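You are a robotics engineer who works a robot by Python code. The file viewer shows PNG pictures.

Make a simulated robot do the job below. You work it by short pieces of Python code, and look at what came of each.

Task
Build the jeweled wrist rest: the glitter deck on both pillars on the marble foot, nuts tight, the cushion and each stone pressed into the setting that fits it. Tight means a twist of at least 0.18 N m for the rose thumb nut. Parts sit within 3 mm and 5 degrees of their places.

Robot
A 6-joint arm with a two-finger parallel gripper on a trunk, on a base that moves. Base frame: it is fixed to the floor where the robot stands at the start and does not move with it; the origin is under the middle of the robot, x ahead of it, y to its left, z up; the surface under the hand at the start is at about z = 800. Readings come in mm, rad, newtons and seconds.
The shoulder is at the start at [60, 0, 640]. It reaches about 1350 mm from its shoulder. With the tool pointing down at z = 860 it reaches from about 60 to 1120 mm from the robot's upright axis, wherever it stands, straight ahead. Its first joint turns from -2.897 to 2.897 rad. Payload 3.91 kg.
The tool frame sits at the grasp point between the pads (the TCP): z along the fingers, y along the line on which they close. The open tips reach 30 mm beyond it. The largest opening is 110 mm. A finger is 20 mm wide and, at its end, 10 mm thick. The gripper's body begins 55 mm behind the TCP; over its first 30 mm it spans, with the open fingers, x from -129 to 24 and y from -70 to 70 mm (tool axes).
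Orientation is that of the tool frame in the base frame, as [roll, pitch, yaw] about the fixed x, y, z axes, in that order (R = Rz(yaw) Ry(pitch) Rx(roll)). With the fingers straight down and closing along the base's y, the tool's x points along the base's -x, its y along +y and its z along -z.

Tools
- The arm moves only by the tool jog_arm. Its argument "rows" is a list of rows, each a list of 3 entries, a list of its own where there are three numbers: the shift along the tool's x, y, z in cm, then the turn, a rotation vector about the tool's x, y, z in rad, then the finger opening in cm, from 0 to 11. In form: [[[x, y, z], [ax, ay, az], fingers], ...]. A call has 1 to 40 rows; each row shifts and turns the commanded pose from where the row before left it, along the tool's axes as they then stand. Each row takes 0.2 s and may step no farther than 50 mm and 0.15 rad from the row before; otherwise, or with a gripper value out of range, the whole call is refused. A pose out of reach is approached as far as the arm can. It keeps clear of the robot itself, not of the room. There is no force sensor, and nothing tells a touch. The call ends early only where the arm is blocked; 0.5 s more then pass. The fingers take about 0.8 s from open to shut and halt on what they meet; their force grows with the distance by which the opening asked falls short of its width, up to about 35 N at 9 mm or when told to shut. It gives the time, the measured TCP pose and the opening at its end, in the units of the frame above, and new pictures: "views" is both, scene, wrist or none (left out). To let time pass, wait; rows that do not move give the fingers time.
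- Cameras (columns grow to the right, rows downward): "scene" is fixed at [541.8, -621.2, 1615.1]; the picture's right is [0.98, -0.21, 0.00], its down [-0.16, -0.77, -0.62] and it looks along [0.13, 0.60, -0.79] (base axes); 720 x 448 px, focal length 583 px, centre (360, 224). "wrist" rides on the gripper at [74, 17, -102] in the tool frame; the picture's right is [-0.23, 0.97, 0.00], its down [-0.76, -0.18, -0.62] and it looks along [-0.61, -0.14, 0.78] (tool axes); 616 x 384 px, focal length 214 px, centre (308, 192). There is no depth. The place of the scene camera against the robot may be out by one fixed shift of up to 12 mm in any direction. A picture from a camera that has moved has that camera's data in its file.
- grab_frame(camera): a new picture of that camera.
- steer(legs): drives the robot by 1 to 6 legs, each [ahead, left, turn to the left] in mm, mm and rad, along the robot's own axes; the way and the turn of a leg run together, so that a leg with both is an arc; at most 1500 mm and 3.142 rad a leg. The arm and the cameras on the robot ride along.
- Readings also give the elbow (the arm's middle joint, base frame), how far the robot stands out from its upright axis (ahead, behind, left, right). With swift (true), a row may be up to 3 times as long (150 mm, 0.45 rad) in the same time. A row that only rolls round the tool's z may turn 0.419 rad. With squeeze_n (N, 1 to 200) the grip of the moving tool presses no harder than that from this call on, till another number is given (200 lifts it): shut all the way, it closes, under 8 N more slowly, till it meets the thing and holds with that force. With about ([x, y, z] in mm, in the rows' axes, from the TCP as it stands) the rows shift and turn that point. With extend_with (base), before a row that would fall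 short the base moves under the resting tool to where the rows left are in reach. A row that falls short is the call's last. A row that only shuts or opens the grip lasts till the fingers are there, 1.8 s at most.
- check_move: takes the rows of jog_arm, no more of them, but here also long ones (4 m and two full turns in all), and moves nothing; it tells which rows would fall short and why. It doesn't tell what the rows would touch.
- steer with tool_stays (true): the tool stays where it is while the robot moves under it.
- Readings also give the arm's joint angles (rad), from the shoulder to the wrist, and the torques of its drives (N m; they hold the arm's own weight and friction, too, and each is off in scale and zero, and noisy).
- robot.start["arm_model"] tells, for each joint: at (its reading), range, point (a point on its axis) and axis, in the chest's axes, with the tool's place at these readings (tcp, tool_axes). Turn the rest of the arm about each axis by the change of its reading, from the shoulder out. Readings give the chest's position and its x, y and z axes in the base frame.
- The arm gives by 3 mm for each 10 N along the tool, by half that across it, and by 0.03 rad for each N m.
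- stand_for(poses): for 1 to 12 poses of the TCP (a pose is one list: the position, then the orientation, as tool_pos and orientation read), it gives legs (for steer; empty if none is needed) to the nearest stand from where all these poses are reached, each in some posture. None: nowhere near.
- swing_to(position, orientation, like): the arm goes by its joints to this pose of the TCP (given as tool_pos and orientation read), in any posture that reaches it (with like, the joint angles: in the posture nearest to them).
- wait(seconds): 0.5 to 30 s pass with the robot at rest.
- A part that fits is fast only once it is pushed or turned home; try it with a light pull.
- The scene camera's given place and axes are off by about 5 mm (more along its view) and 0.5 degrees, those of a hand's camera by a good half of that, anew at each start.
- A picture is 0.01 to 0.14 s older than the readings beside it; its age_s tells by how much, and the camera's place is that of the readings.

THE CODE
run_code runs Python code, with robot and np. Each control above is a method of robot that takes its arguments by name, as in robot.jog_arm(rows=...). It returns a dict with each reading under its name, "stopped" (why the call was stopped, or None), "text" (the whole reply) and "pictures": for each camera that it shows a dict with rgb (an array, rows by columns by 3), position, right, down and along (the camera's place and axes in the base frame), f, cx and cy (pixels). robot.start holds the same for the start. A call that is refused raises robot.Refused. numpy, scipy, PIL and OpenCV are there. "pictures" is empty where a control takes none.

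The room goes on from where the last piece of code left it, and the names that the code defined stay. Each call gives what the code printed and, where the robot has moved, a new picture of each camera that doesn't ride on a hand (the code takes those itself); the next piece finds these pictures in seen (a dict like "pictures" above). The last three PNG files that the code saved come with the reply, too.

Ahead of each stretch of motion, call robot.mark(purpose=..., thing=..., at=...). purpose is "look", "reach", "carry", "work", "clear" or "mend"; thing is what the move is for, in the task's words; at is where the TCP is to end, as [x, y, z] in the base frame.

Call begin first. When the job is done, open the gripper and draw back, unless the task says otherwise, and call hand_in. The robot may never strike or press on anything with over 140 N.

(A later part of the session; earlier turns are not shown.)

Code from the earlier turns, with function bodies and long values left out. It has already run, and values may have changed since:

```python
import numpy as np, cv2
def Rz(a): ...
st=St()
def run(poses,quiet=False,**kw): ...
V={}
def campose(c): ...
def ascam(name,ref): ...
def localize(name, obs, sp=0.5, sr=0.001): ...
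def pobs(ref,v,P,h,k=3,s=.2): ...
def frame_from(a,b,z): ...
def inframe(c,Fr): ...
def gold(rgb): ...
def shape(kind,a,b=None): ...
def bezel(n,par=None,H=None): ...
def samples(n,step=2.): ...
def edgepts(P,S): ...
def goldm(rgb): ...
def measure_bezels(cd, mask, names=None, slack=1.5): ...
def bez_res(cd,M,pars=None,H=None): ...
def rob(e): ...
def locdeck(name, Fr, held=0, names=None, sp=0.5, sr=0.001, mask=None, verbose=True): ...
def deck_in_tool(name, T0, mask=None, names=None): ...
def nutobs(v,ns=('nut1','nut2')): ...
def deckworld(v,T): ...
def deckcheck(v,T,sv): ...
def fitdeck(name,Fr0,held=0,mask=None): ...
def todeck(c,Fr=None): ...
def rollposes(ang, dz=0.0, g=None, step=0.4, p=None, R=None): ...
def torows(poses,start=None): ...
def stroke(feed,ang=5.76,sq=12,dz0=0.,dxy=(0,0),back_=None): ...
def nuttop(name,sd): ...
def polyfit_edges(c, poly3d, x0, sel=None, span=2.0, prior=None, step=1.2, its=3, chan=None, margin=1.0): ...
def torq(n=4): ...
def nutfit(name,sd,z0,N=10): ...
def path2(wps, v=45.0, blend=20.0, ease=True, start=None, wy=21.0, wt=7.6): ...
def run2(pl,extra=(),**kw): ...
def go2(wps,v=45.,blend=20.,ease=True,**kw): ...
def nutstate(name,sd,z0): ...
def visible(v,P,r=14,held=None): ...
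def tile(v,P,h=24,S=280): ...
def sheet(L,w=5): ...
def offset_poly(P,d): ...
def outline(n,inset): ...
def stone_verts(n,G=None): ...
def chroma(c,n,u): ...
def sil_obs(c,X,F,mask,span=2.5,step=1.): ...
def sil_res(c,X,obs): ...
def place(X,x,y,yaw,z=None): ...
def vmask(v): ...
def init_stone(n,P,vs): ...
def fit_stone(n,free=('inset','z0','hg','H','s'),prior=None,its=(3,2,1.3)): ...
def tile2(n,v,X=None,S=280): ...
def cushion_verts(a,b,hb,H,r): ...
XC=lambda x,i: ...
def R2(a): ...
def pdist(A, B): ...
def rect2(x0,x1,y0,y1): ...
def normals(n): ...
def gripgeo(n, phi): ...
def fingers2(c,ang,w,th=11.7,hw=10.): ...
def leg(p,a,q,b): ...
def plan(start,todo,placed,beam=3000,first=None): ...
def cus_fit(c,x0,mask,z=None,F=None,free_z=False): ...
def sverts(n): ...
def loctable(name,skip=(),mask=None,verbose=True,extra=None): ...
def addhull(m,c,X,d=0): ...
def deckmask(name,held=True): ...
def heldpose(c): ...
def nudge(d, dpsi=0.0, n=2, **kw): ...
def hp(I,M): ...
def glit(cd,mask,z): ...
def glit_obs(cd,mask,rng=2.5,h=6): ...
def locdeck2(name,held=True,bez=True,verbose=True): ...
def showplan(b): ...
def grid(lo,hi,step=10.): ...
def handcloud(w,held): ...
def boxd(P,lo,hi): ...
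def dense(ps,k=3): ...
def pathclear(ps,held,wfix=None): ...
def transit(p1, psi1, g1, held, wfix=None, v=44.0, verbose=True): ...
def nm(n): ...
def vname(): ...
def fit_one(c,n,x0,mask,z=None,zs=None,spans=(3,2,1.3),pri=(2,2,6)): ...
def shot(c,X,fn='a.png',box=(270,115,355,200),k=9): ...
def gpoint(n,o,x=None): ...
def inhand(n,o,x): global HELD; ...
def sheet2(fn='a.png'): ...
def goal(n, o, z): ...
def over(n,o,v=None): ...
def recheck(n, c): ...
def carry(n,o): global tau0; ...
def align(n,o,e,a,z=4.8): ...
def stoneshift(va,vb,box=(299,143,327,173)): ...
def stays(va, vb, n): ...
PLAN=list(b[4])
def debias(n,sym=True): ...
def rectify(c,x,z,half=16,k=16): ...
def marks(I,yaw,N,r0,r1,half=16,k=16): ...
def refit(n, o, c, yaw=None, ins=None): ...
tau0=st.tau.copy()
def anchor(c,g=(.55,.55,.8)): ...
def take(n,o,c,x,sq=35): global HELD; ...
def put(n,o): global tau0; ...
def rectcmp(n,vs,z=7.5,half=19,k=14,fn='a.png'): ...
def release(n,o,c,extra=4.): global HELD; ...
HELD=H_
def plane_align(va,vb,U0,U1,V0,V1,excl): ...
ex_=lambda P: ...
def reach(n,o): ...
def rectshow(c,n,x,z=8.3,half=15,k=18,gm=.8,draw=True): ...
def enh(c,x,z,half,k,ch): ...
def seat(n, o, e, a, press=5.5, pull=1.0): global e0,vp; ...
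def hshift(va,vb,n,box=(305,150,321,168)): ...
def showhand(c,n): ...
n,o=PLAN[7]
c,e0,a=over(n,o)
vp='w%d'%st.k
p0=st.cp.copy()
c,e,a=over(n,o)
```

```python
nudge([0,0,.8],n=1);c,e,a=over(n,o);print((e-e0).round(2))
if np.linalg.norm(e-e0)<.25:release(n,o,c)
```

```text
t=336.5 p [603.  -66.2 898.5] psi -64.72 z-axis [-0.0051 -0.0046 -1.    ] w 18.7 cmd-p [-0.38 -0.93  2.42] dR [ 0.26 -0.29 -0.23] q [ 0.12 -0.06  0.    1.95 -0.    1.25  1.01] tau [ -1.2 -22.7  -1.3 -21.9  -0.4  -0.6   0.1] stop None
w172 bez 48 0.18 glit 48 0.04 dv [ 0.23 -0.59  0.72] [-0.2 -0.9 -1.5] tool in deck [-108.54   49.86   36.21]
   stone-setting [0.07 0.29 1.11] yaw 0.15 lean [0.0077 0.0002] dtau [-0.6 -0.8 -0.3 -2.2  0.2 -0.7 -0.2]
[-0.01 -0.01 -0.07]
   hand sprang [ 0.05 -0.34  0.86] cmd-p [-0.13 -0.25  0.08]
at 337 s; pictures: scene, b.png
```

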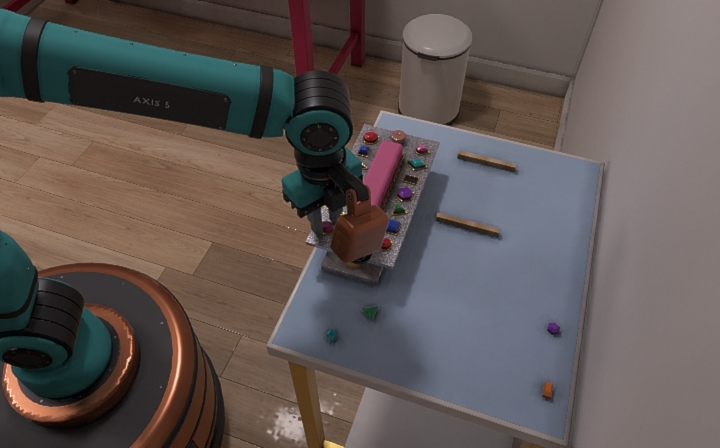

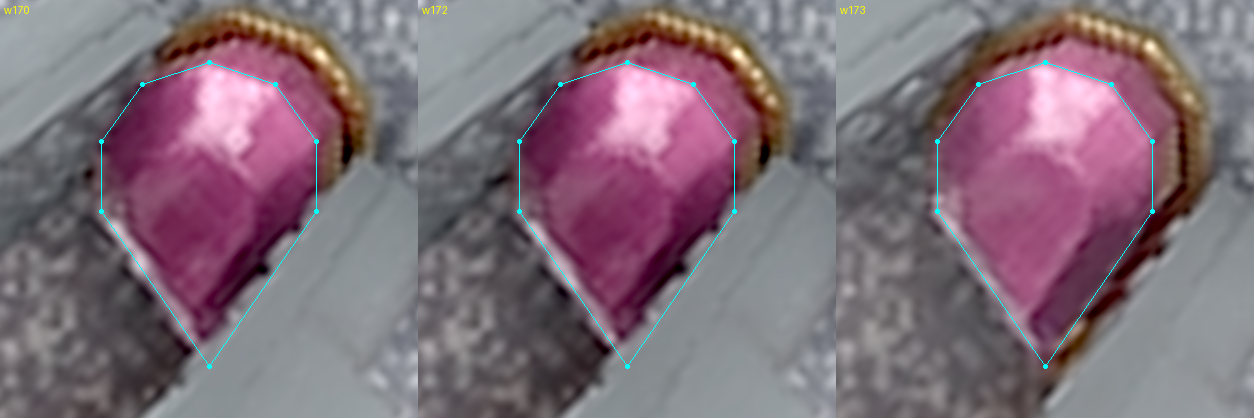

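```python
def seat(n,o,e,a,press=6.8,pull=1.0):
    # in, press through the catch, ease off into a light pull
    global vp,e0
    robot.mark(purpose='work',thing=nm(n),at=[float(b) for b in st.cp+[0,0,-e[2]]])
    nudge([-e[0]*.8,-e[1]*.8,-e[2]-1.2],n=3);c,e,a=over(n,o)
    if e[2]>2.2:print('NOT IN');return c,e,a,False
    nudge([0,0,1.2-press],n=2);c,e0,a=over(n,o);vp='w%d'%st.k
    if e0[2]>1.45:print('NOT HOME');return c,e0,a,False
    d=st.tau-tau0;up=.5*(press+pull+e0[2])+.5*((d[1]+d[3])/2.35+.9)-.15;up=float(np.clip(up,press,press+3));print('   up',round(up,2))
    p0=st.cp.copy();run([(p0+[0,0,up*f],st.cR,0) for f in (.45,.8,.95,1)]);c,e,a=over(n,o)
    ok=np.linalg.norm((e-e0)[:2])<.2 and e[2]-e0[2]<.2;print('HOLDS' if ok else 'MOVED',(e-e0).round(2));return c,e,a,ok
ZGRIP=834.6
n,o=PLAN[8];print(n,o['phi'],o['gc'],o['psi'],o['pl'],o['off']);c,x=reach(n,o);st.im.append(rectshow(c,n,x,half=19,k=14));sheet2()
```

```text
rhS 34.36965291537903 [0. 0.] -74.01084914434455 3.281952138278683 0.0
rows 8 {'cushion': np.float64(12.2), 'deck': np.float64(9.6), 'wall': 248, 'table': np.float64(31.0)} 924 0 1 0.35
t=339.9 p [ 582.2 -221.7  855.6] psi -74.29 z-axis [-0.0043  0.0019 -1.    ] w 23.7 cmd-p [-1.91 -0.84  1.  ] dR [-0.11 -0.24  0.28] q [ 0.4  -0.01  0.    1.98  0.    1.18  0.89] tau [ -1.4 -25.6  -1.2 -18.2  -0.5  -0.1   0.1] stop None
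w174 table [('triL', 74)] dv [ 0.28 -0.51  0.31] [-0.1 -0.1 -0.2] p [ 582.24 -221.19  856.18] psi -74.21
rhS fit [ 581.09 -222.12  161.05   -0.  ] n 82 med 0.25 sd [0.06 0.1  0.62 0.01]
was [ 580.29 -222.54  161.62] tool [ 582.24 -221.19  856.18] target [ 581.09 -222.12  834.6 ] wall {'body': 299, 'box': 246, 'cam': 384, 'f1': 334, 'f2': 360, 'g1': 331, 'g2': 359, 'fl': 319, 'j5': 303}
at 340 s; pictures: scene, a.png
```

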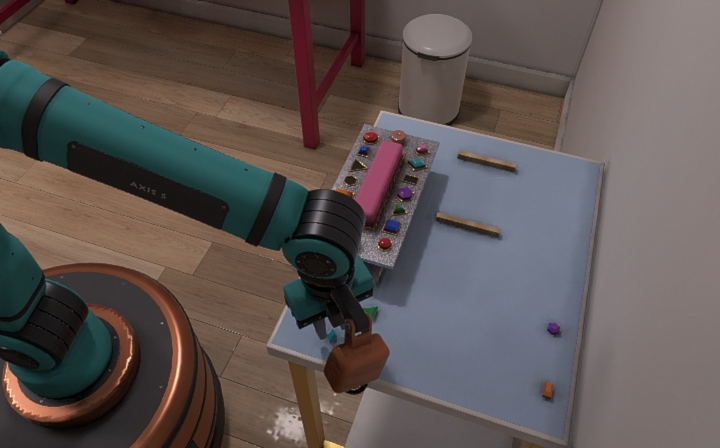

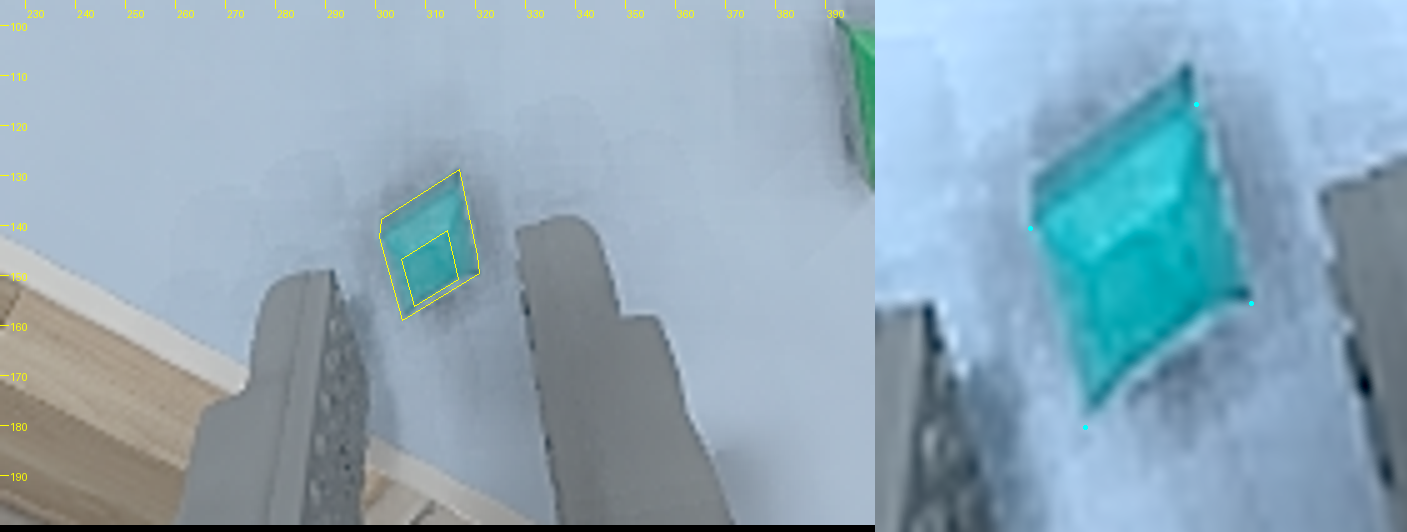

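```python
st.im=[];c=take(n,o,c,x);st.im.append(showhand(c,n));print(campose(V['w%d'%st.k])[0]);sheet2()
```

```text
w175 table [('triL', 79)] dv [0.14 0.03 0.1 ] [ 0. -0.  0.] p [ 580.7  -220.43  836.46] psi -74.77
   landed off [-0.39  1.69  1.06]
t=341.8 p [ 580.1 -221.1  835.8] psi -74.80 z-axis [-0.0059  0.0005 -1.    ] w 12.5 cmd-p [ 1.31 -2.2  -2.26] dR [-0.03 -0.34  0.22] q [0.4  0.   0.   2.   0.   1.13 0.9 ] tau [ -1.4 -24.9  -0.5 -19.1  -0.5   0.1   0. ] stop None
w176 table [('triL', 81)] dv [0.11 0.06 0.09] [ 0. -0.  0.] p [ 580.53 -220.81  835.98] psi -74.77
rhS fit [ 580.63 -222.09 -199.33   -0.  ] n 42 med 0.11 sd [1.21 0.89 0.73 0.01]
   expected [ 580.73 -222.22 -199.14]
   in hand [-1.36 -0.02 35.77] expected [-1.51  0.04 35.77] dyaw -0.19 width 12.5 of 13.7
[ 580.75842224 -220.64242914  835.9664252 ]
at 342 s; pictures: scene, a.png
```

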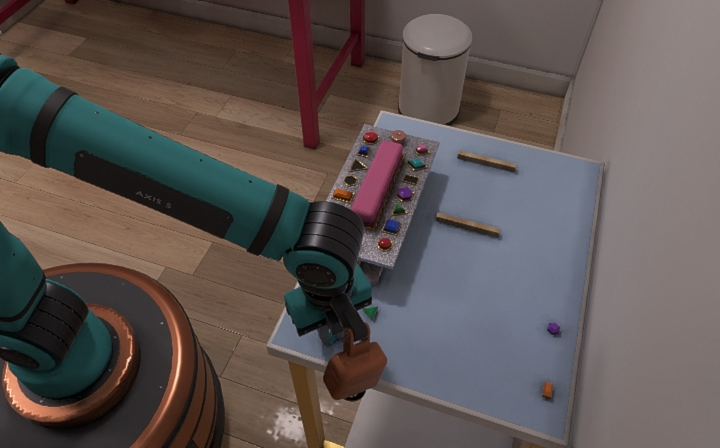

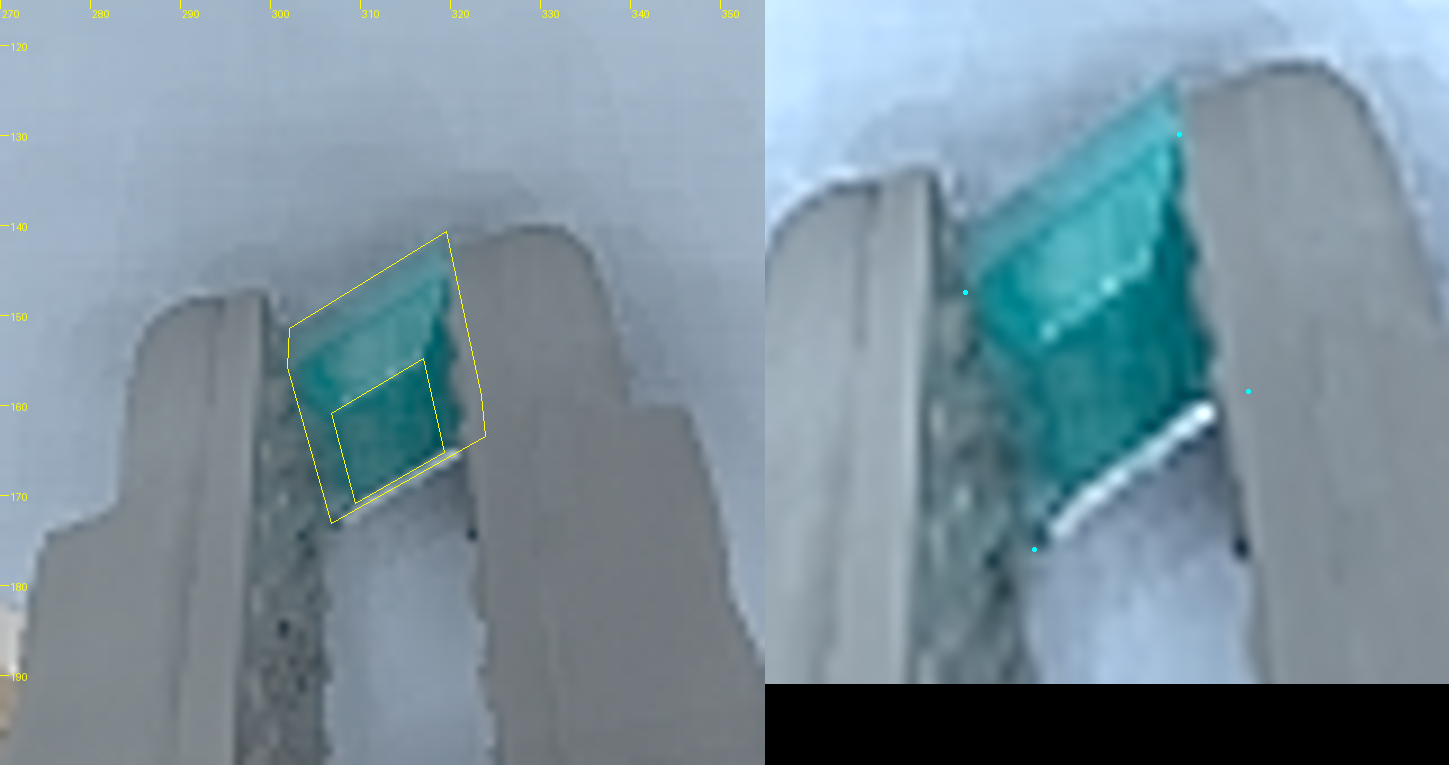

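```python
HELD['o']=np.array([-1.1,0,35.8]);c,e,a,ok=put(n,o);sheet2()
```

```text
rows 14 {'cushion': np.float64(7.0), 'deck': np.float64(7.2), 'wall': 245, 'table': np.float64(13.1)} 924 0 1 0.55
t=345.4 p [620.1 -37.4 907.6] psi 3.07 z-axis [-0.007 -0.001 -1.   ] w 12.4 cmd-p [ 1.74  0.89 -0.54] dR [ 0.06 -0.4   0.31] q [ 0.07 -0.04  0.    1.92 -0.    1.27 -0.12] tau [ -1.3 -24.7  -1.4 -20.7  -0.5   0.    0.3] stop None
w177 bez 47 0.07 glit 83 0.03 dv [ 0.14 -0.53 -0.32] [-0.4 -0.3 -0.3] tool in deck [-74.48  49.38  43.07]
   stone-setting [-2.01  0.59  7.26] yaw -0.37 lean [-0.0027 -0.0043] dtau [0. 0. 0. 0. 0. 0. 0.]
rhS fit [-0.46  0.04 -1.85 -0.  ] n 31 med 0.38 sd [0.37 0.49 0.99 0.01]
t=346.2 p [621.2 -37.3 905.3] psi 3.01 z-axis [-0.0059 -0.0029 -1.    ] w 12.4 cmd-p [ 1.87  1.92 -0.7 ] dR [ 0.17 -0.33  0.37] q [ 0.06 -0.04  0.    1.92 -0.    1.26 -0.12] tau [ -1.4 -23.7  -1.6 -20.1  -0.2  -0.3   0.2] stop None
w178 bez 46 0.08 glit 83 0.03 dv [ 0.77 -0.06 -0.36] [ 0.  -0.4 -0.5] tool in deck [-73.03  48.75  40.98]
   stone-setting [-0.56 -0.05  5.18] yaw -0.38 lean [-0.0027 -0.0041] dtau [-0.1  1.  -0.3  0.6  0.3 -0.3 -0.1]
t=347.0 p [622.3 -38.2 899.6] psi 3.01 z-axis [-0.0049 -0.0029 -1.    ] w 12.4 cmd-p [ 0.97  3.22 -1.38] dR [ 0.16 -0.28  0.37] q [ 0.06 -0.03  0.    1.92 -0.    1.25 -0.12] tau [ -0.9 -22.   -1.4 -18.7  -0.6  -0.5   0.2] stop None
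w179 bez 42 0.11 glit 82 0.03 dv [0.72 0.77 0.05] [ 1.1 -0.1 -0.4] tool in deck [-72.51  48.32  36.28]
   stone-setting [-0.02 -0.5   0.47] yaw -0.38 lean [-0.0033 -0.0033] dtau [ 0.5  1.7  0.2  1.4 -0.4 -0.2  0. ]
t=347.6 p [622.  -37.9 899.1] psi 3.01 z-axis [-0.0049 -0.0029 -1.    ] w 12.4 cmd-p [ 1.27  2.92 -6.48] dR [ 0.16 -0.28  0.37] q [ 0.06 -0.03  0.    1.92 -0.    1.25 -0.12] tau [ -1.1 -12.5  -0.2 -13.7  -0.4  -0.9   0.2] stop None
w180 bez 42 0.1 glit 81 0.03 dv [ 0.66  0.78 -0.01] [ 1.   0.1 -0.4] tool in deck [-72.44  48.79  35.71]
   stone-setting [ 0.04 -0.04 -0.09] yaw -0.38 lean [-0.003  -0.0034] dtau [ 0.2 11.2  1.4  6.4 -0.2 -0.6 -0. ]
   up 7.9
t=348.6 p [622.  -37.9 899.1] psi 2.90 z-axis [-0.0059 -0.0029 -1.    ] w 12.4 cmd-p [1.27 2.92 1.42] dR [ 0.17 -0.34  0.48] q [ 0.06 -0.03  0.    1.92 -0.    1.25 -0.11] tau [ -0.3 -24.4  -0.6 -21.3  -0.3  -0.5   0.1] stop None
w181 bez 42 0.1 glit 81 0.03 dv [ 0.68  0.79 -0.04] [0.8 0.2 0.1] tool in deck [-72.41  48.78  35.72]
   stone-setting [ 0.03 -0.01 -0.08] yaw -0.44 lean [-0.002  -0.0044] dtau [ 1.  -0.8  1.  -1.2 -0.1 -0.2 -0.1]
HOLDS [-0.01  0.03  0.01]
at 349 s; pictures: scene, a.png
```

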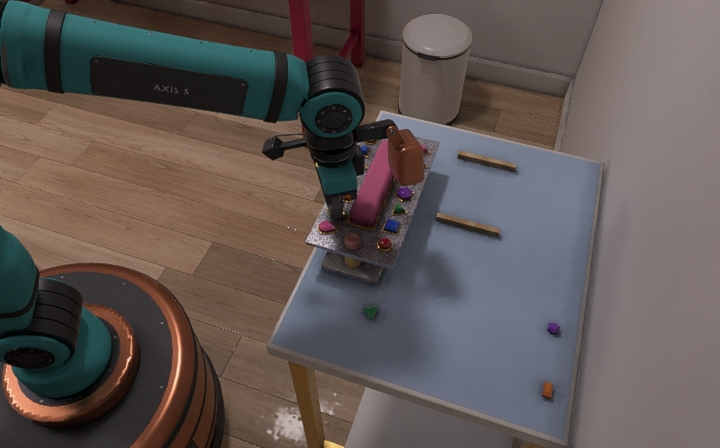

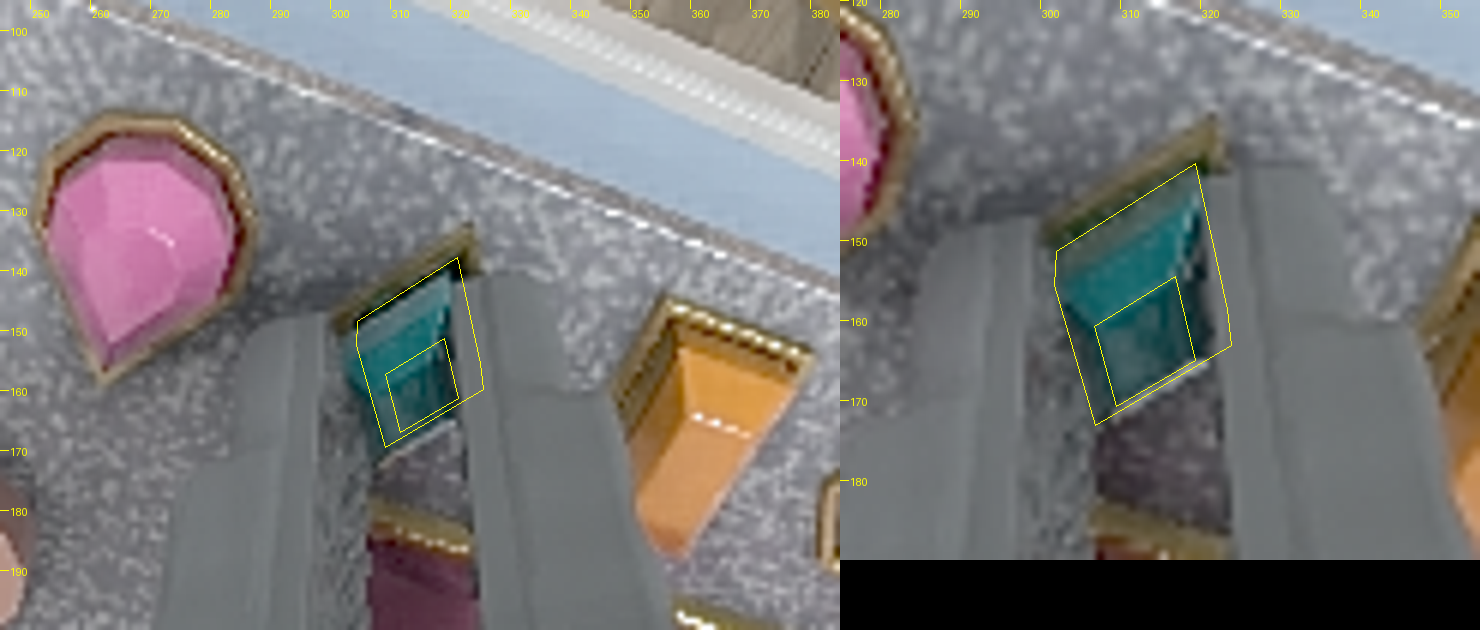

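```python
release(n,o,c,extra=3.)
n,o=PLAN[9];print(n,o['phi'],o['gc'],o['psi'],o['pl'],o['off'],o['nb'],o['fr']);c,x=reach(n,o);st.im.append(rectshow(c,n,x,half=19,k=14));sheet2()
```

```text
hand sprang [ 0.42 -0.77  0.94] cmd-p [0.34 1.46 0.1 ]
triL 150 [-3.07206368  1.77365679] -5.007363922883201 -61.08770077710032 0.0 {'sqS': np.float64(5.894024953763669), 'hexS': np.float64(0.3840265299314467)} 5.592432381050891
rows 9 {'cushion': np.float64(6.5), 'deck': np.float64(14.2), 'wall': 171, 'table': np.float64(36.2)} 952 0 1 0.8
t=351.5 p [ 644.8 -199.8  855.8] psi -5.02 z-axis [-0.0023 -0.0034 -1.    ] w 31.6 cmd-p [2.22 1.01 0.8 ] dR [ 0.2  -0.13  0.01] q [ 0.33  0.08  0.    1.88 -0.    1.18 -0.24] tau [ -0.8 -30.9  -1.  -20.1  -0.2  -0.2   0.1] stop None
triL fit [ 647.92 -194.74  114.35   -0.  ] n 83 med 0.11 sd [0.08 0.06 0.37 0.01]
was [ 647.33 -195.25  114.99] tool [ 645.16 -199.07  856.51] target [ 647.57 -198.27  834.6 ] wall {'body': 268, 'box': 173, 'cam': 377, 'f1': 315, 'f2': 294, 'g1': 314, 'g2': 292, 'fl': 276, 'j5': 259}
at 352 s; pictures: scene, b.png, a.png
```

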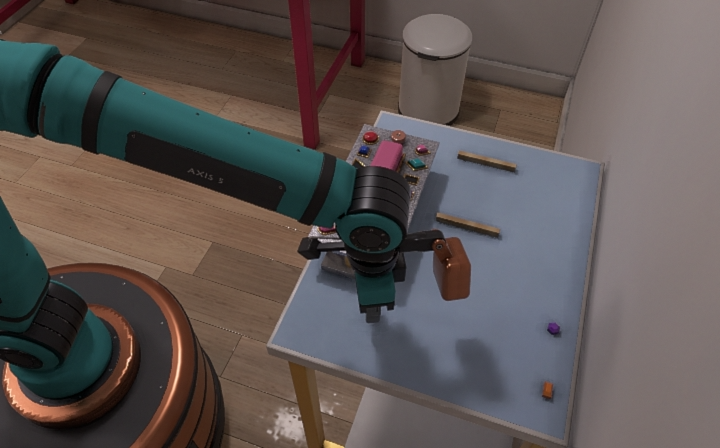

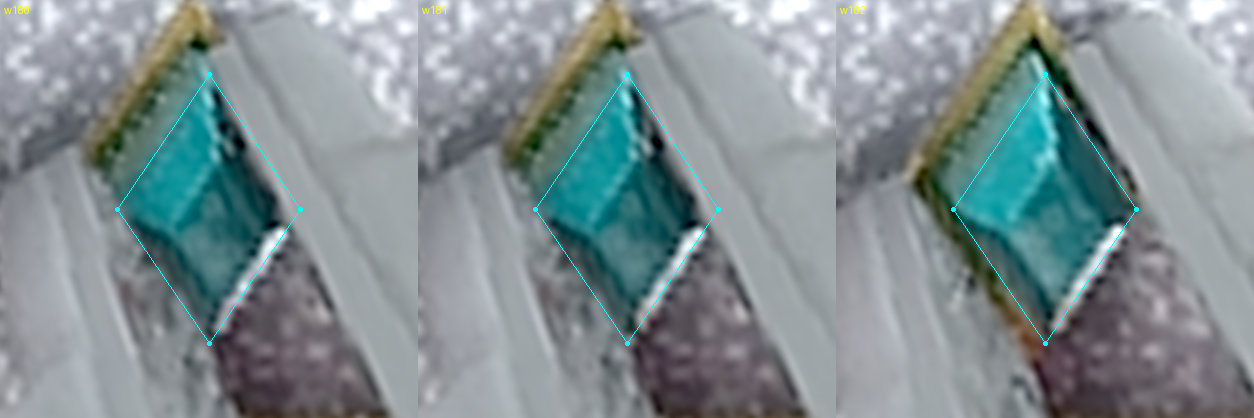

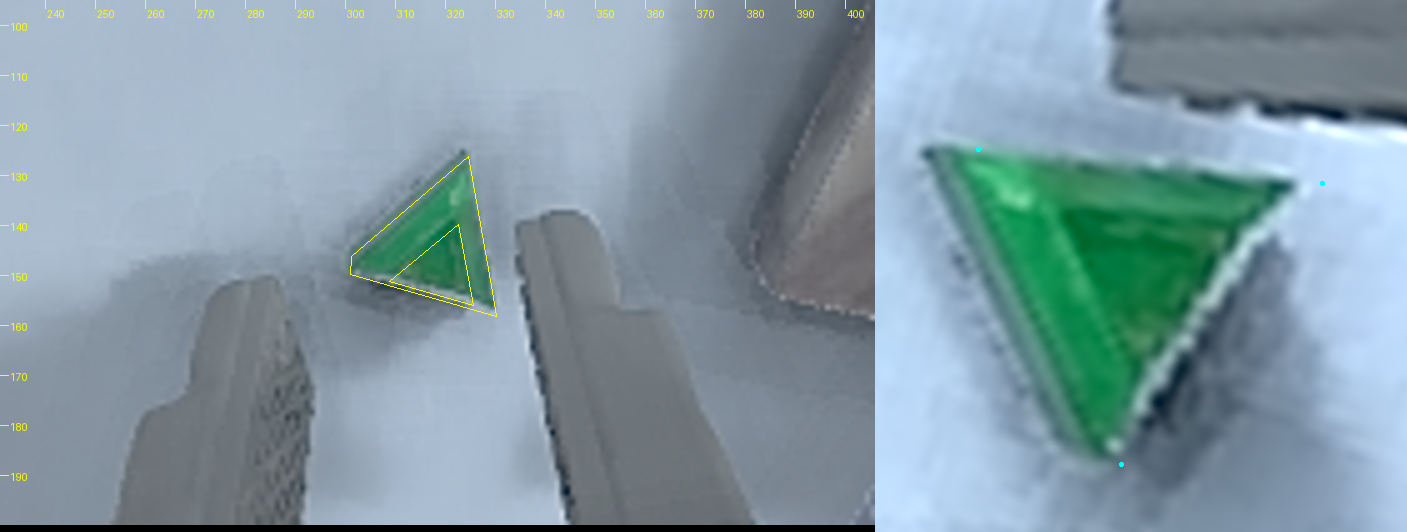

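```python
st.im=[];c=take(n,o,c,x);st.im.append(showhand(c,n));print(campose(V['w%d'%st.k])[0]);sheet2()
```

```text
landed off [-0.88 -0.39 -1.63]
t=353.4 p [ 647.2 -200.7  835.3] psi -5.48 z-axis [-0.0029  0.0009 -1.    ] w 20.6 cmd-p [0.37 2.43 0.93] dR [-0.05 -0.17 -0.17] q [ 0.33  0.09  0.    1.9   0.    1.15 -0.23] tau [ -0.1 -30.6  -0.8 -20.   -0.5   0.1   0.1] stop None
triL fit [ 648.68 -195.28  115.39   -0.  ] n 77 med 0.13 sd [0.05 0.09 0.44 0.01]
   expected [ 647.72 -196.63  114.49]
   in hand [-0.91  4.98 35.51] expected [-0.08  3.55 35.51] dyaw 0.89 width 20.6 of 21.3
[ 647.51612452 -199.62767414  836.11938155]
at 353 s; pictures: scene, a.png
```

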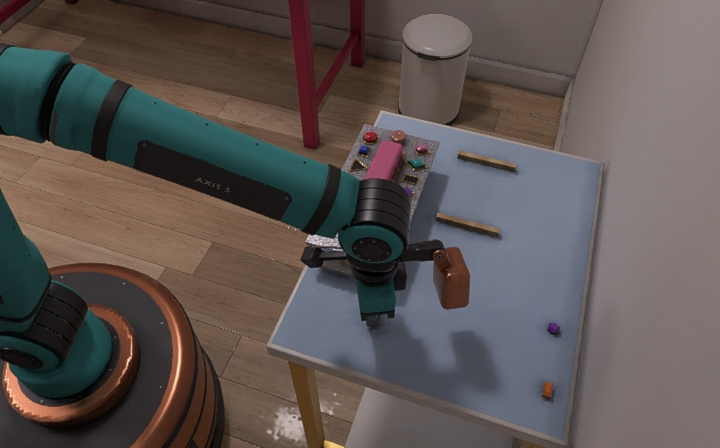

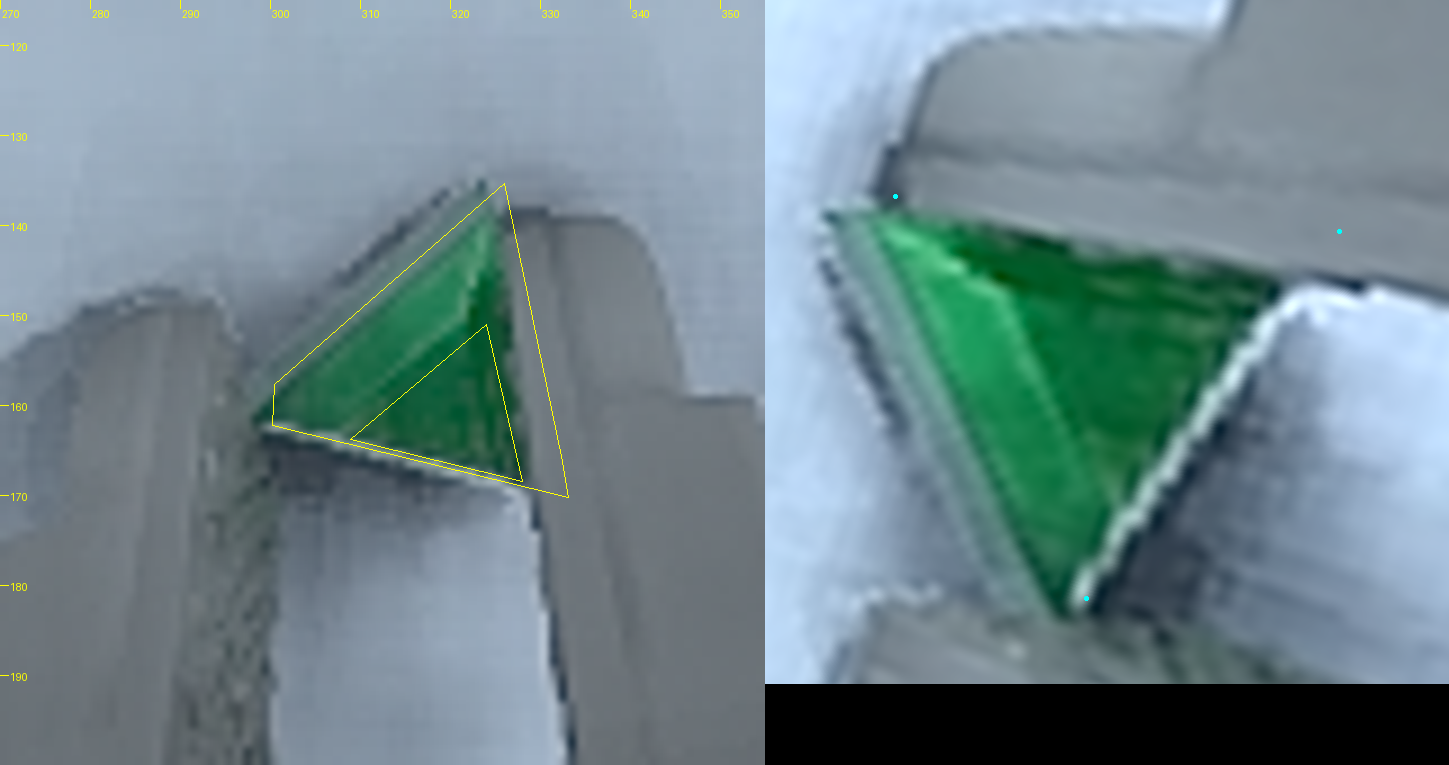

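```python
HELD['o']=np.array([.1,3.55,35.5]);HELD['B']=c['R'].T@Rz(114.49);im_=showhand(c,n);im_.save('b.png');c,e,a,ok=put(n,o);sheet2()
```

```text
rows 12 {'cushion': np.float64(8.7), 'deck': np.float64(8.2), 'wall': 171, 'table': np.float64(19.1)} 944 0 1 0.8
t=356.3 p [675.3  54.7 907.2] psi -61.34 z-axis [-0.0037  0.0014 -1.    ] w 20.6 cmd-p [ 0.48 -0.54 -0.44] dR [-0.08 -0.21  0.17] q [-0.09  0.05  0.    1.81  0.    1.28  1.16] tau [ -0.3 -31.   -1.  -20.2  -0.5   0.1   0.1] stop None
w186 bez 0 - glit 85 0.07 dv [-0.36 -0.49  0.18] [-2.9 -2.3 -0.8] tool in deck [33.3  50.47 43.54]
   stone-setting [0.34 0.74 8.03] yaw -0.12 lean [0.0034 0.0022] dtau [0. 0. 0. 0. 0. 0. 0.]
triL fit [-0.14 -0.04  0.04  0.  ] n 84 med 0.16 sd [0.08 0.06 0.42 0.01]
t=357.2 p [676.4  54.7 902.9] psi -61.23 z-axis [-0.0037  0.0014 -1.    ] w 20.6 cmd-p [-0.25 -1.08  0.63] dR [-0.08 -0.21  0.06] q [-0.09  0.06  0.    1.82  0.    1.27  1.16] tau [ -1.4 -31.1  -0.9 -20.3  -0.5  -0.1   0.1] stop None
w187 bez 0 - glit 87 0.07 dv [ 0.57 -0.43  0.21] [-2.9 -3.  -0.9] tool in deck [33.28 49.36 39.94]
   stone-setting [ 0.32 -0.36  4.43] yaw -0.10 lean [0.0034 0.002 ] dtau [-1.2 -0.2  0.  -0.1 -0.1 -0.2 -0. ]
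t=358.0 p [675.3  52.6 899.7] psi -61.23 z-axis [-0.0028 -0.0004 -1.    ] w 20.6 cmd-p [ 0.47  0.95 -1.81] dR [ 0.02 -0.16  0.06] q [-0.09  0.06  0.    1.82  0.    1.26  1.16] tau [ -2.2 -27.8  -1.1 -18.4  -0.4  -0.2   0.2] stop None
w188 bez 0 - glit 84 0.07 dv [ 0.98  0.63 -0.46] [-2.1 -3.4 -0.8] tool in deck [33.37 48.98 35.47]
   stone-setting [ 0.4  -0.77 -0.04] yaw -0.10 lean [0.0037 0.0029] dtau [-0.8  3.3 -0.1  2.   0.2 -0.1  0.1]
t=358.7 p [675.7  53.4 898.3] psi -61.23 z-axis [-0.002   0.0023 -1.    ] w 20.6 cmd-p [ 0.07  0.15 -6.01] dR [-0.13 -0.11  0.06] q [-0.09  0.06  0.    1.82  0.    1.26  1.16] tau [ -2.6 -21.2  -0.7 -13.3  -0.1  -0.2   0.2] stop None
w189 bez 0 - glit 84 0.08 dv [ 0.72 -0.81 -0.12] [-2.6 -3.4 -1.2] tool in deck [32.6  49.24 34.57]
   stone-setting [-0.28 -0.51 -0.93] yaw -0.10 lean [0.0011 0.0029] dtau [-1.1  9.9  0.2  7.   0.4 -0.1  0.1]
   up 7.34
t=359.7 p [675.8  53.4 898.4] psi -61.23 z-axis [-0.0055  0.0004 -1.    ] w 20.6 cmd-p [-0.03  0.15  1.23] dR [-0.02 -0.31  0.06] q [-0.09  0.06  0.    1.82  0.    1.26  1.16] tau [ -2.7 -32.2  -1.5 -22.   -0.2  -0.3   0.2] stop None
w190 bez 0 - glit 85 0.07 dv [ 0.33  0.25 -0.7 ] [-1.9 -3.  -1.1] tool in deck [32.68 49.19 34.57]
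   stone-setting [-0.29 -0.51 -0.93] yaw -0.09 lean [0.0035 0.0015] dtau [-1.2 -1.1 -0.6 -1.6  0.3 -0.2  0.2]
HOLDS [-0.01 -0.   -0.  ]
at 360 s; pictures: scene, b.png, a.png
```

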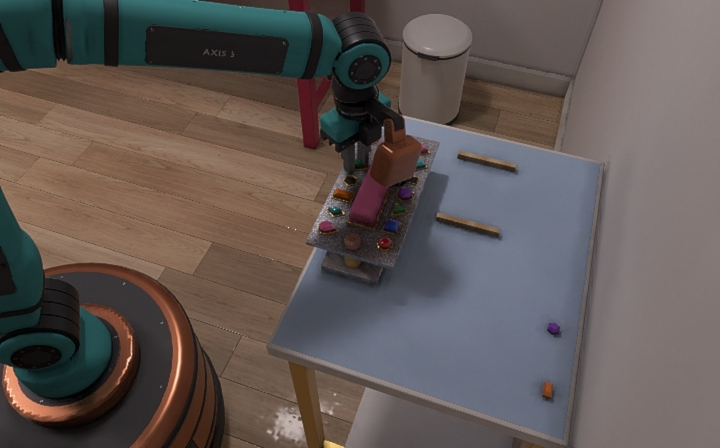

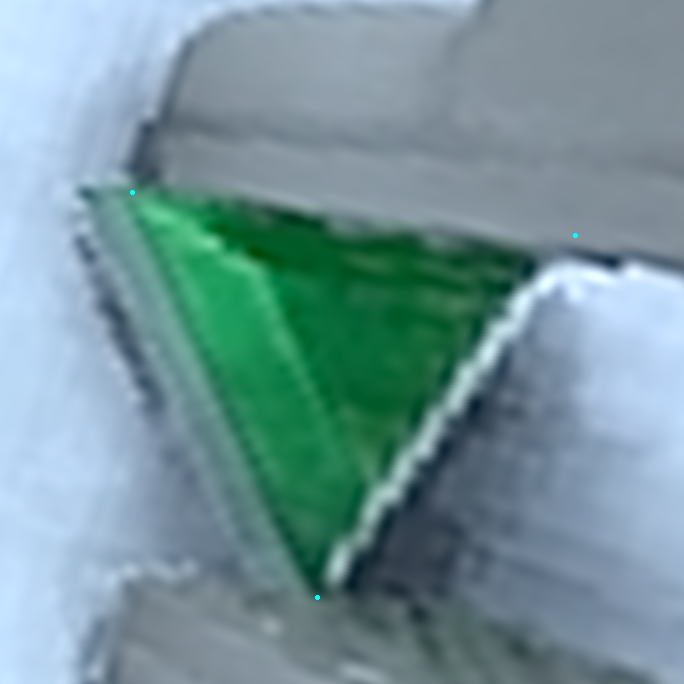

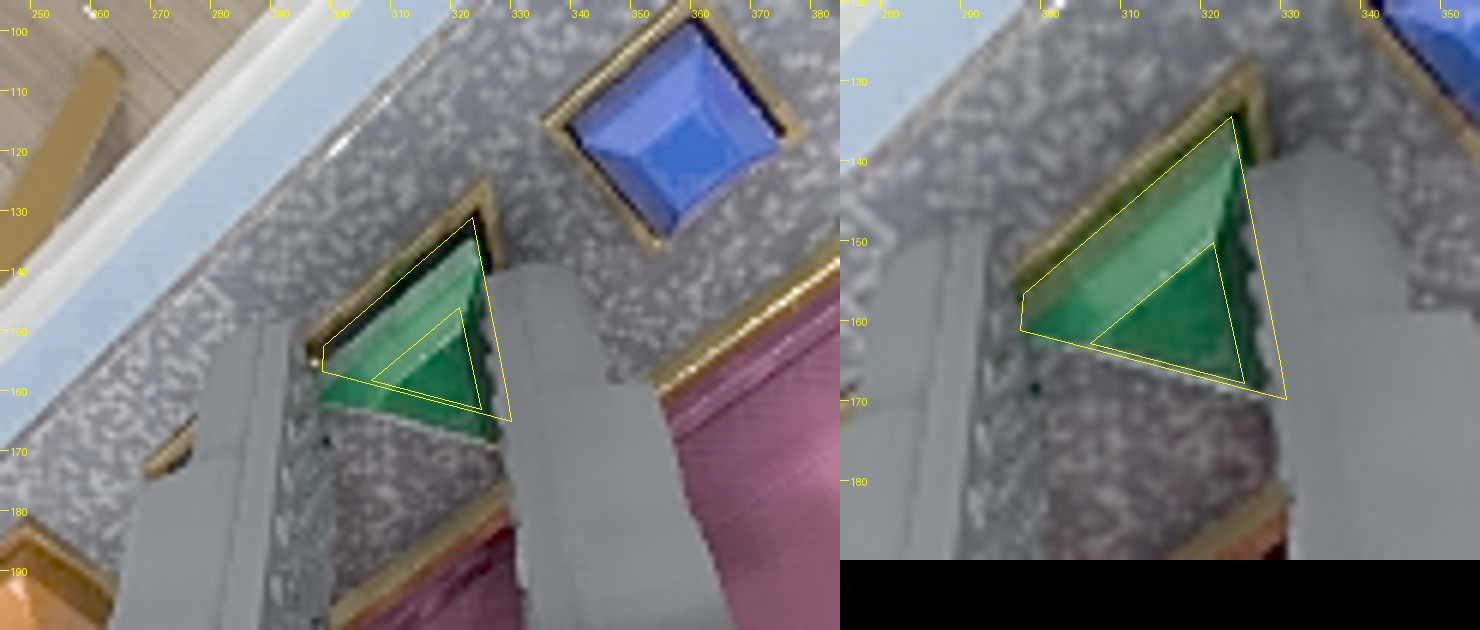

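```python
release(n,o,c,extra=3.2)
n,o=PLAN[10];print(n,o['phi'],o['gc'],o['psi'],o['pl'],o['off'],o['nb'],o['fr']);c,x=reach(n,o);st.im.append(rectshow(c,n,x,half=19,k=14));sheet2()
```

```text
hand sprang [0.41 0.38 1.98] cmd-p [-0.21 -0.72 -0.68]
hexS 90 [0. 0.] -125.554265853939 -61.08770077710034 25.0 {'triL': np.float64(4.603029933058707), 'rectL': np.float64(4.291695917469145)} 4.920742559028358
rows 14 {'cushion': np.float64(5.8), 'deck': np.float64(22.3), 'wall': 10, 'table': np.float64(31.1)} 952 0 1 0.35
t=364.5 p [ 890.8 -264.9  855.3] psi -125.86 z-axis [ 0.0013  0.0028 -1.    ] w 75.2 cmd-p [0.23 0.   1.3 ] dR [-0.16  0.07  0.3 ] q [0.31 0.49 0.   1.3  0.   1.34 1.88] tau [ -2.3 -57.2  -1.  -21.   -0.5   0.2   0.1] stop None
hexS fit [ 912.39 -279.98   54.35   -0.  ] n 78 med 0.16 sd [0.07 0.07 1.11 0.01]
was [ 913.08 -280.47   54.45] tool [ 890.65 -265.07  855.81] target [ 892.06 -265.45  834.6 ] wall {'body': 10, 'box': 51, 'cam': 28, 'f1': 21, 'f2': 110, 'g1': 17, 'g2': 110, 'fl': 32, 'j5': 13}
at 365 s; pictures: scene, b.png, a.png
```

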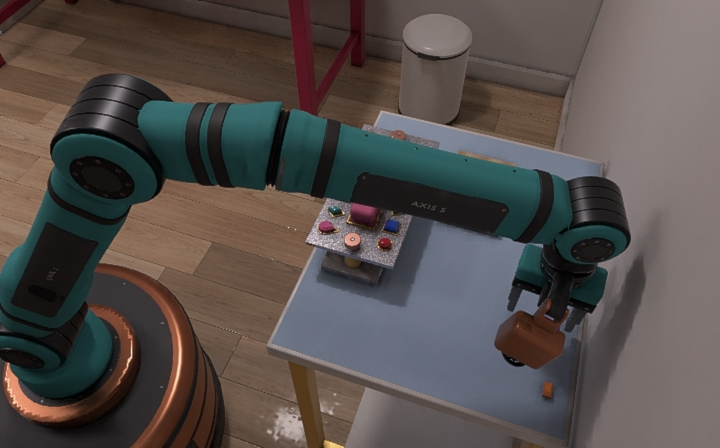

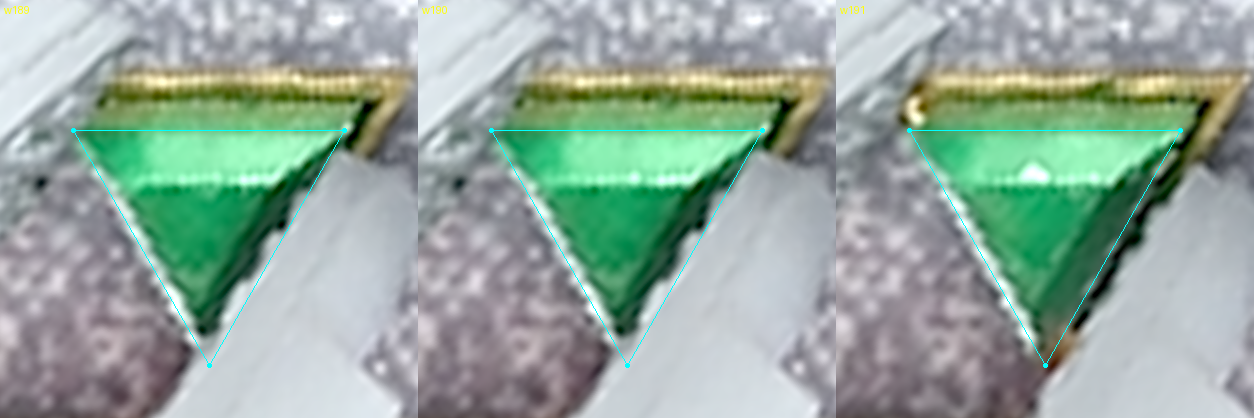

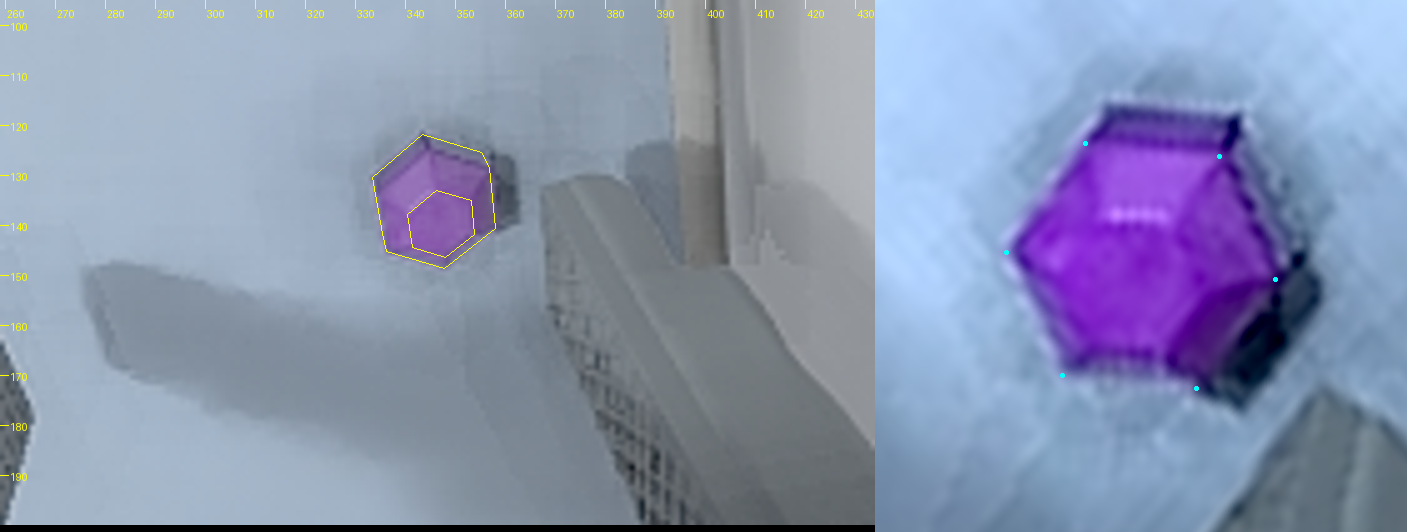

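```python
ZGRIP=834.8;st.im=[];c=take(n,o,c,x);st.im.append(showhand(c,n));print(campose(V['w%d'%st.k])[0]);sheet2()
```

```text
w193 table [('hexS', 71)] dv [ 0.94 -0.73  0.04] [-0.1 -0.1 -0. ] p [ 891.88 -265.06  834.41] psi -125.82
   landed off [-0.17  0.39 -1.19]
t=366.7 p [ 892.9 -265.5  835.8] psi -125.86 z-axis [-0.0041  0.0005 -1.    ] w 15.9 cmd-p [-0.84  0.05  0.19] dR [-0.03 -0.23  0.3 ] q [0.31 0.5  0.   1.32 0.   1.32 1.89] tau [ -0.8 -57.1  -1.  -22.   -0.5   0.1  -0. ] stop None
hexS fit [ 892.66 -265.65 -304.92    0.  ] n 52 med 0.13 sd [0.09 0.08 1.22 0.01]
   expected [ 892.63 -265.73 -305.81]
   in hand [-0.66 -0.   36.08] expected [-0.74  0.02 36.08] dyaw 0.90 width 15.9 of 16.9
[ 893.45246724 -264.75273454  836.76640547]
at 367 s; pictures: scene, a.png
```

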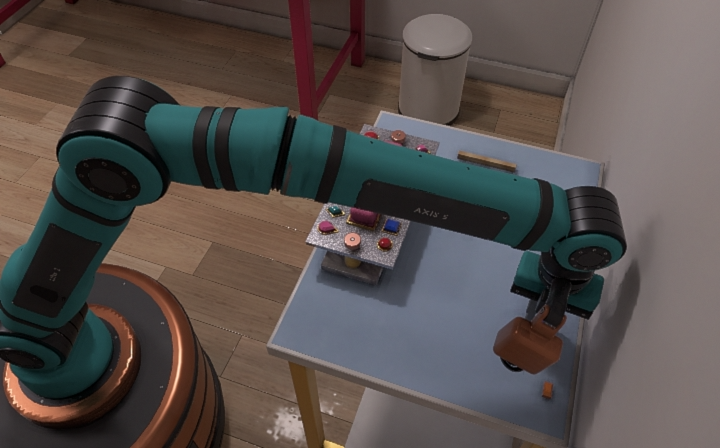

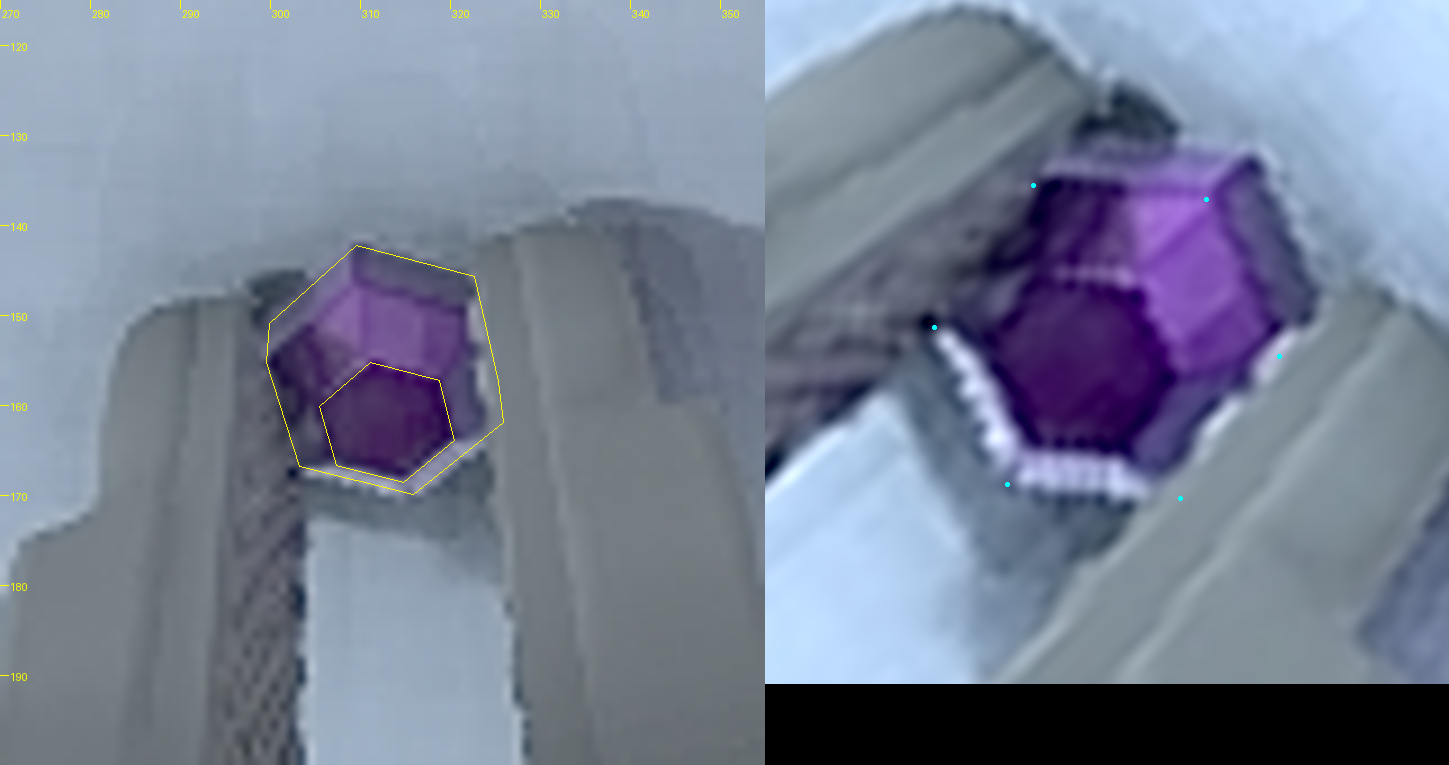

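```python
HELD['o']=np.array([-.15,0,35.7]);HELD['B']=c['R'].T@Rz(54.3);c,e,a,ok=put(n,o);sheet2()
```

```text
rows 13 {'cushion': np.float64(6.3), 'deck': np.float64(15.9), 'wall': 8, 'table': np.float64(15.6)} 944 0 1 0.35
t=370.2 p [660.2  25.4 908.6] psi -61.51 z-axis [-0.0047  0.0032 -1.    ] w 15.9 cmd-p [-0.07 -0.11 -1.64] dR [-0.18 -0.27  0.23] q [-0.04  0.03  0.    1.84  0.    1.28  1.12] tau [ -0.8 -29.3  -0.  -19.7  -0.4  -0.1   0.2] stop None
w195 bez 2 0.14 glit 90 0.08 dv [ 0.85 -0.05 -0.28] [-2.5 -1.3 -0.4] tool in deck [ 1.71 47.97 45.03]
   stone-setting [ 1.56 -0.09  9.33] yaw -0.23 lean [-0.0012 -0.002 ] dtau [0. 0. 0. 0. 0. 0. 0.]
hexS fit [ 0.02 -0.02  0.3   0.  ] n 49 med 0.16 sd [0.07 0.12 1.17 0.01]
t=371.4 p [659.5  24.9 901.8] psi -61.51 z-axis [-0.0047  0.0032 -1.    ] w 15.9 cmd-p [-0.07 -0.64  0.63] dR [-0.18 -0.27  0.23] q [-0.04  0.03  0.    1.85  0.    1.27  1.11] tau [ -1.2 -27.9  -1.2 -19.9  -0.7  -0.    0.1] stop None
w196 bez 2 0.12 glit 90 0.08 dv [ 0.34 -0.67  0.32] [-2.3 -1.5 -0.5] tool in deck [-0.92 47.65 39.85]
   stone-setting [-1.09 -0.4   4.15] yaw -0.24 lean [-0.001 -0.002] dtau [-0.4  1.4 -1.1 -0.2 -0.2  0.  -0.1]
t=372.1 p [659.7  26.2 899.3] psi -61.51 z-axis [-0.0047  0.0032 -1.    ] w 15.9 cmd-p [-0.1  -1.03 -2.22] dR [-0.18 -0.27  0.23] q [-0.04  0.03  0.    1.86  0.    1.26  1.11] tau [ -0.9 -25.2  -1.1 -18.4  -0.8  -0.2   0.3] stop None
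w197 bez 0 - glit 86 0.08 dv [ 0.86 -0.83  1.17] [-2.1 -2.8 -0.8] tool in deck [ 0.2  48.3  36.75]
   stone-setting [0.06 0.24 1.05] yaw -0.24 lean [-0.0016 -0.0021] dtau [ 0.3  2.7  0.   1.5 -0.1 -0.1  0.2]
t=372.8 p [659.6  26.1 899.2] psi -61.51 z-axis [-0.0015  0.0015 -1.    ] w 15.9 cmd-p [ 0.   -0.93 -7.72] dR [-0.08 -0.08  0.23] q [-0.04  0.03  0.    1.86  0.    1.26  1.11] tau [  0.5 -17.   -0.8 -11.8  -1.   -0.5   0.1] stop None
w198 bez 0 - glit 88 0.07 dv [ 0.84 -0.6   1.03] [-1.6 -3.2 -0.8] tool in deck [ 0.29 48.45 36.56]
   stone-setting [0.2  0.31 0.86] yaw -0.25 lean [-0.0031  0.0004] dtau [ 1.7 10.9  0.4  8.1 -0.3 -0.4  0. ]
   up 8.67
t=373.8 p [659.7  26.1 899.2] psi -61.57 z-axis [-0.0061  0.0058 -1.    ] w 15.9 cmd-p [-0.1  -0.93  0.95] dR [-0.33 -0.35  0.28] q [-0.04  0.03  0.    1.85  0.    1.26  1.11] tau [  1.2 -28.2  -0.9 -21.7  -1.   -0.5   0.2] stop None
w199 bez 0 - glit 88 0.08 dv [ 0.87 -0.63  1.05] [-2.6 -3.8  0. ] tool in deck [ 0.31 48.35 36.56]
   stone-setting [0.21 0.34 0.86] yaw -0.22 lean [-0.0028 -0.0031] dtau [ 2.4 -0.2  0.2 -1.9 -0.3 -0.5  0.1]
HOLDS [0.   0.03 0.01]
at 374 s; pictures: scene, a.png
```

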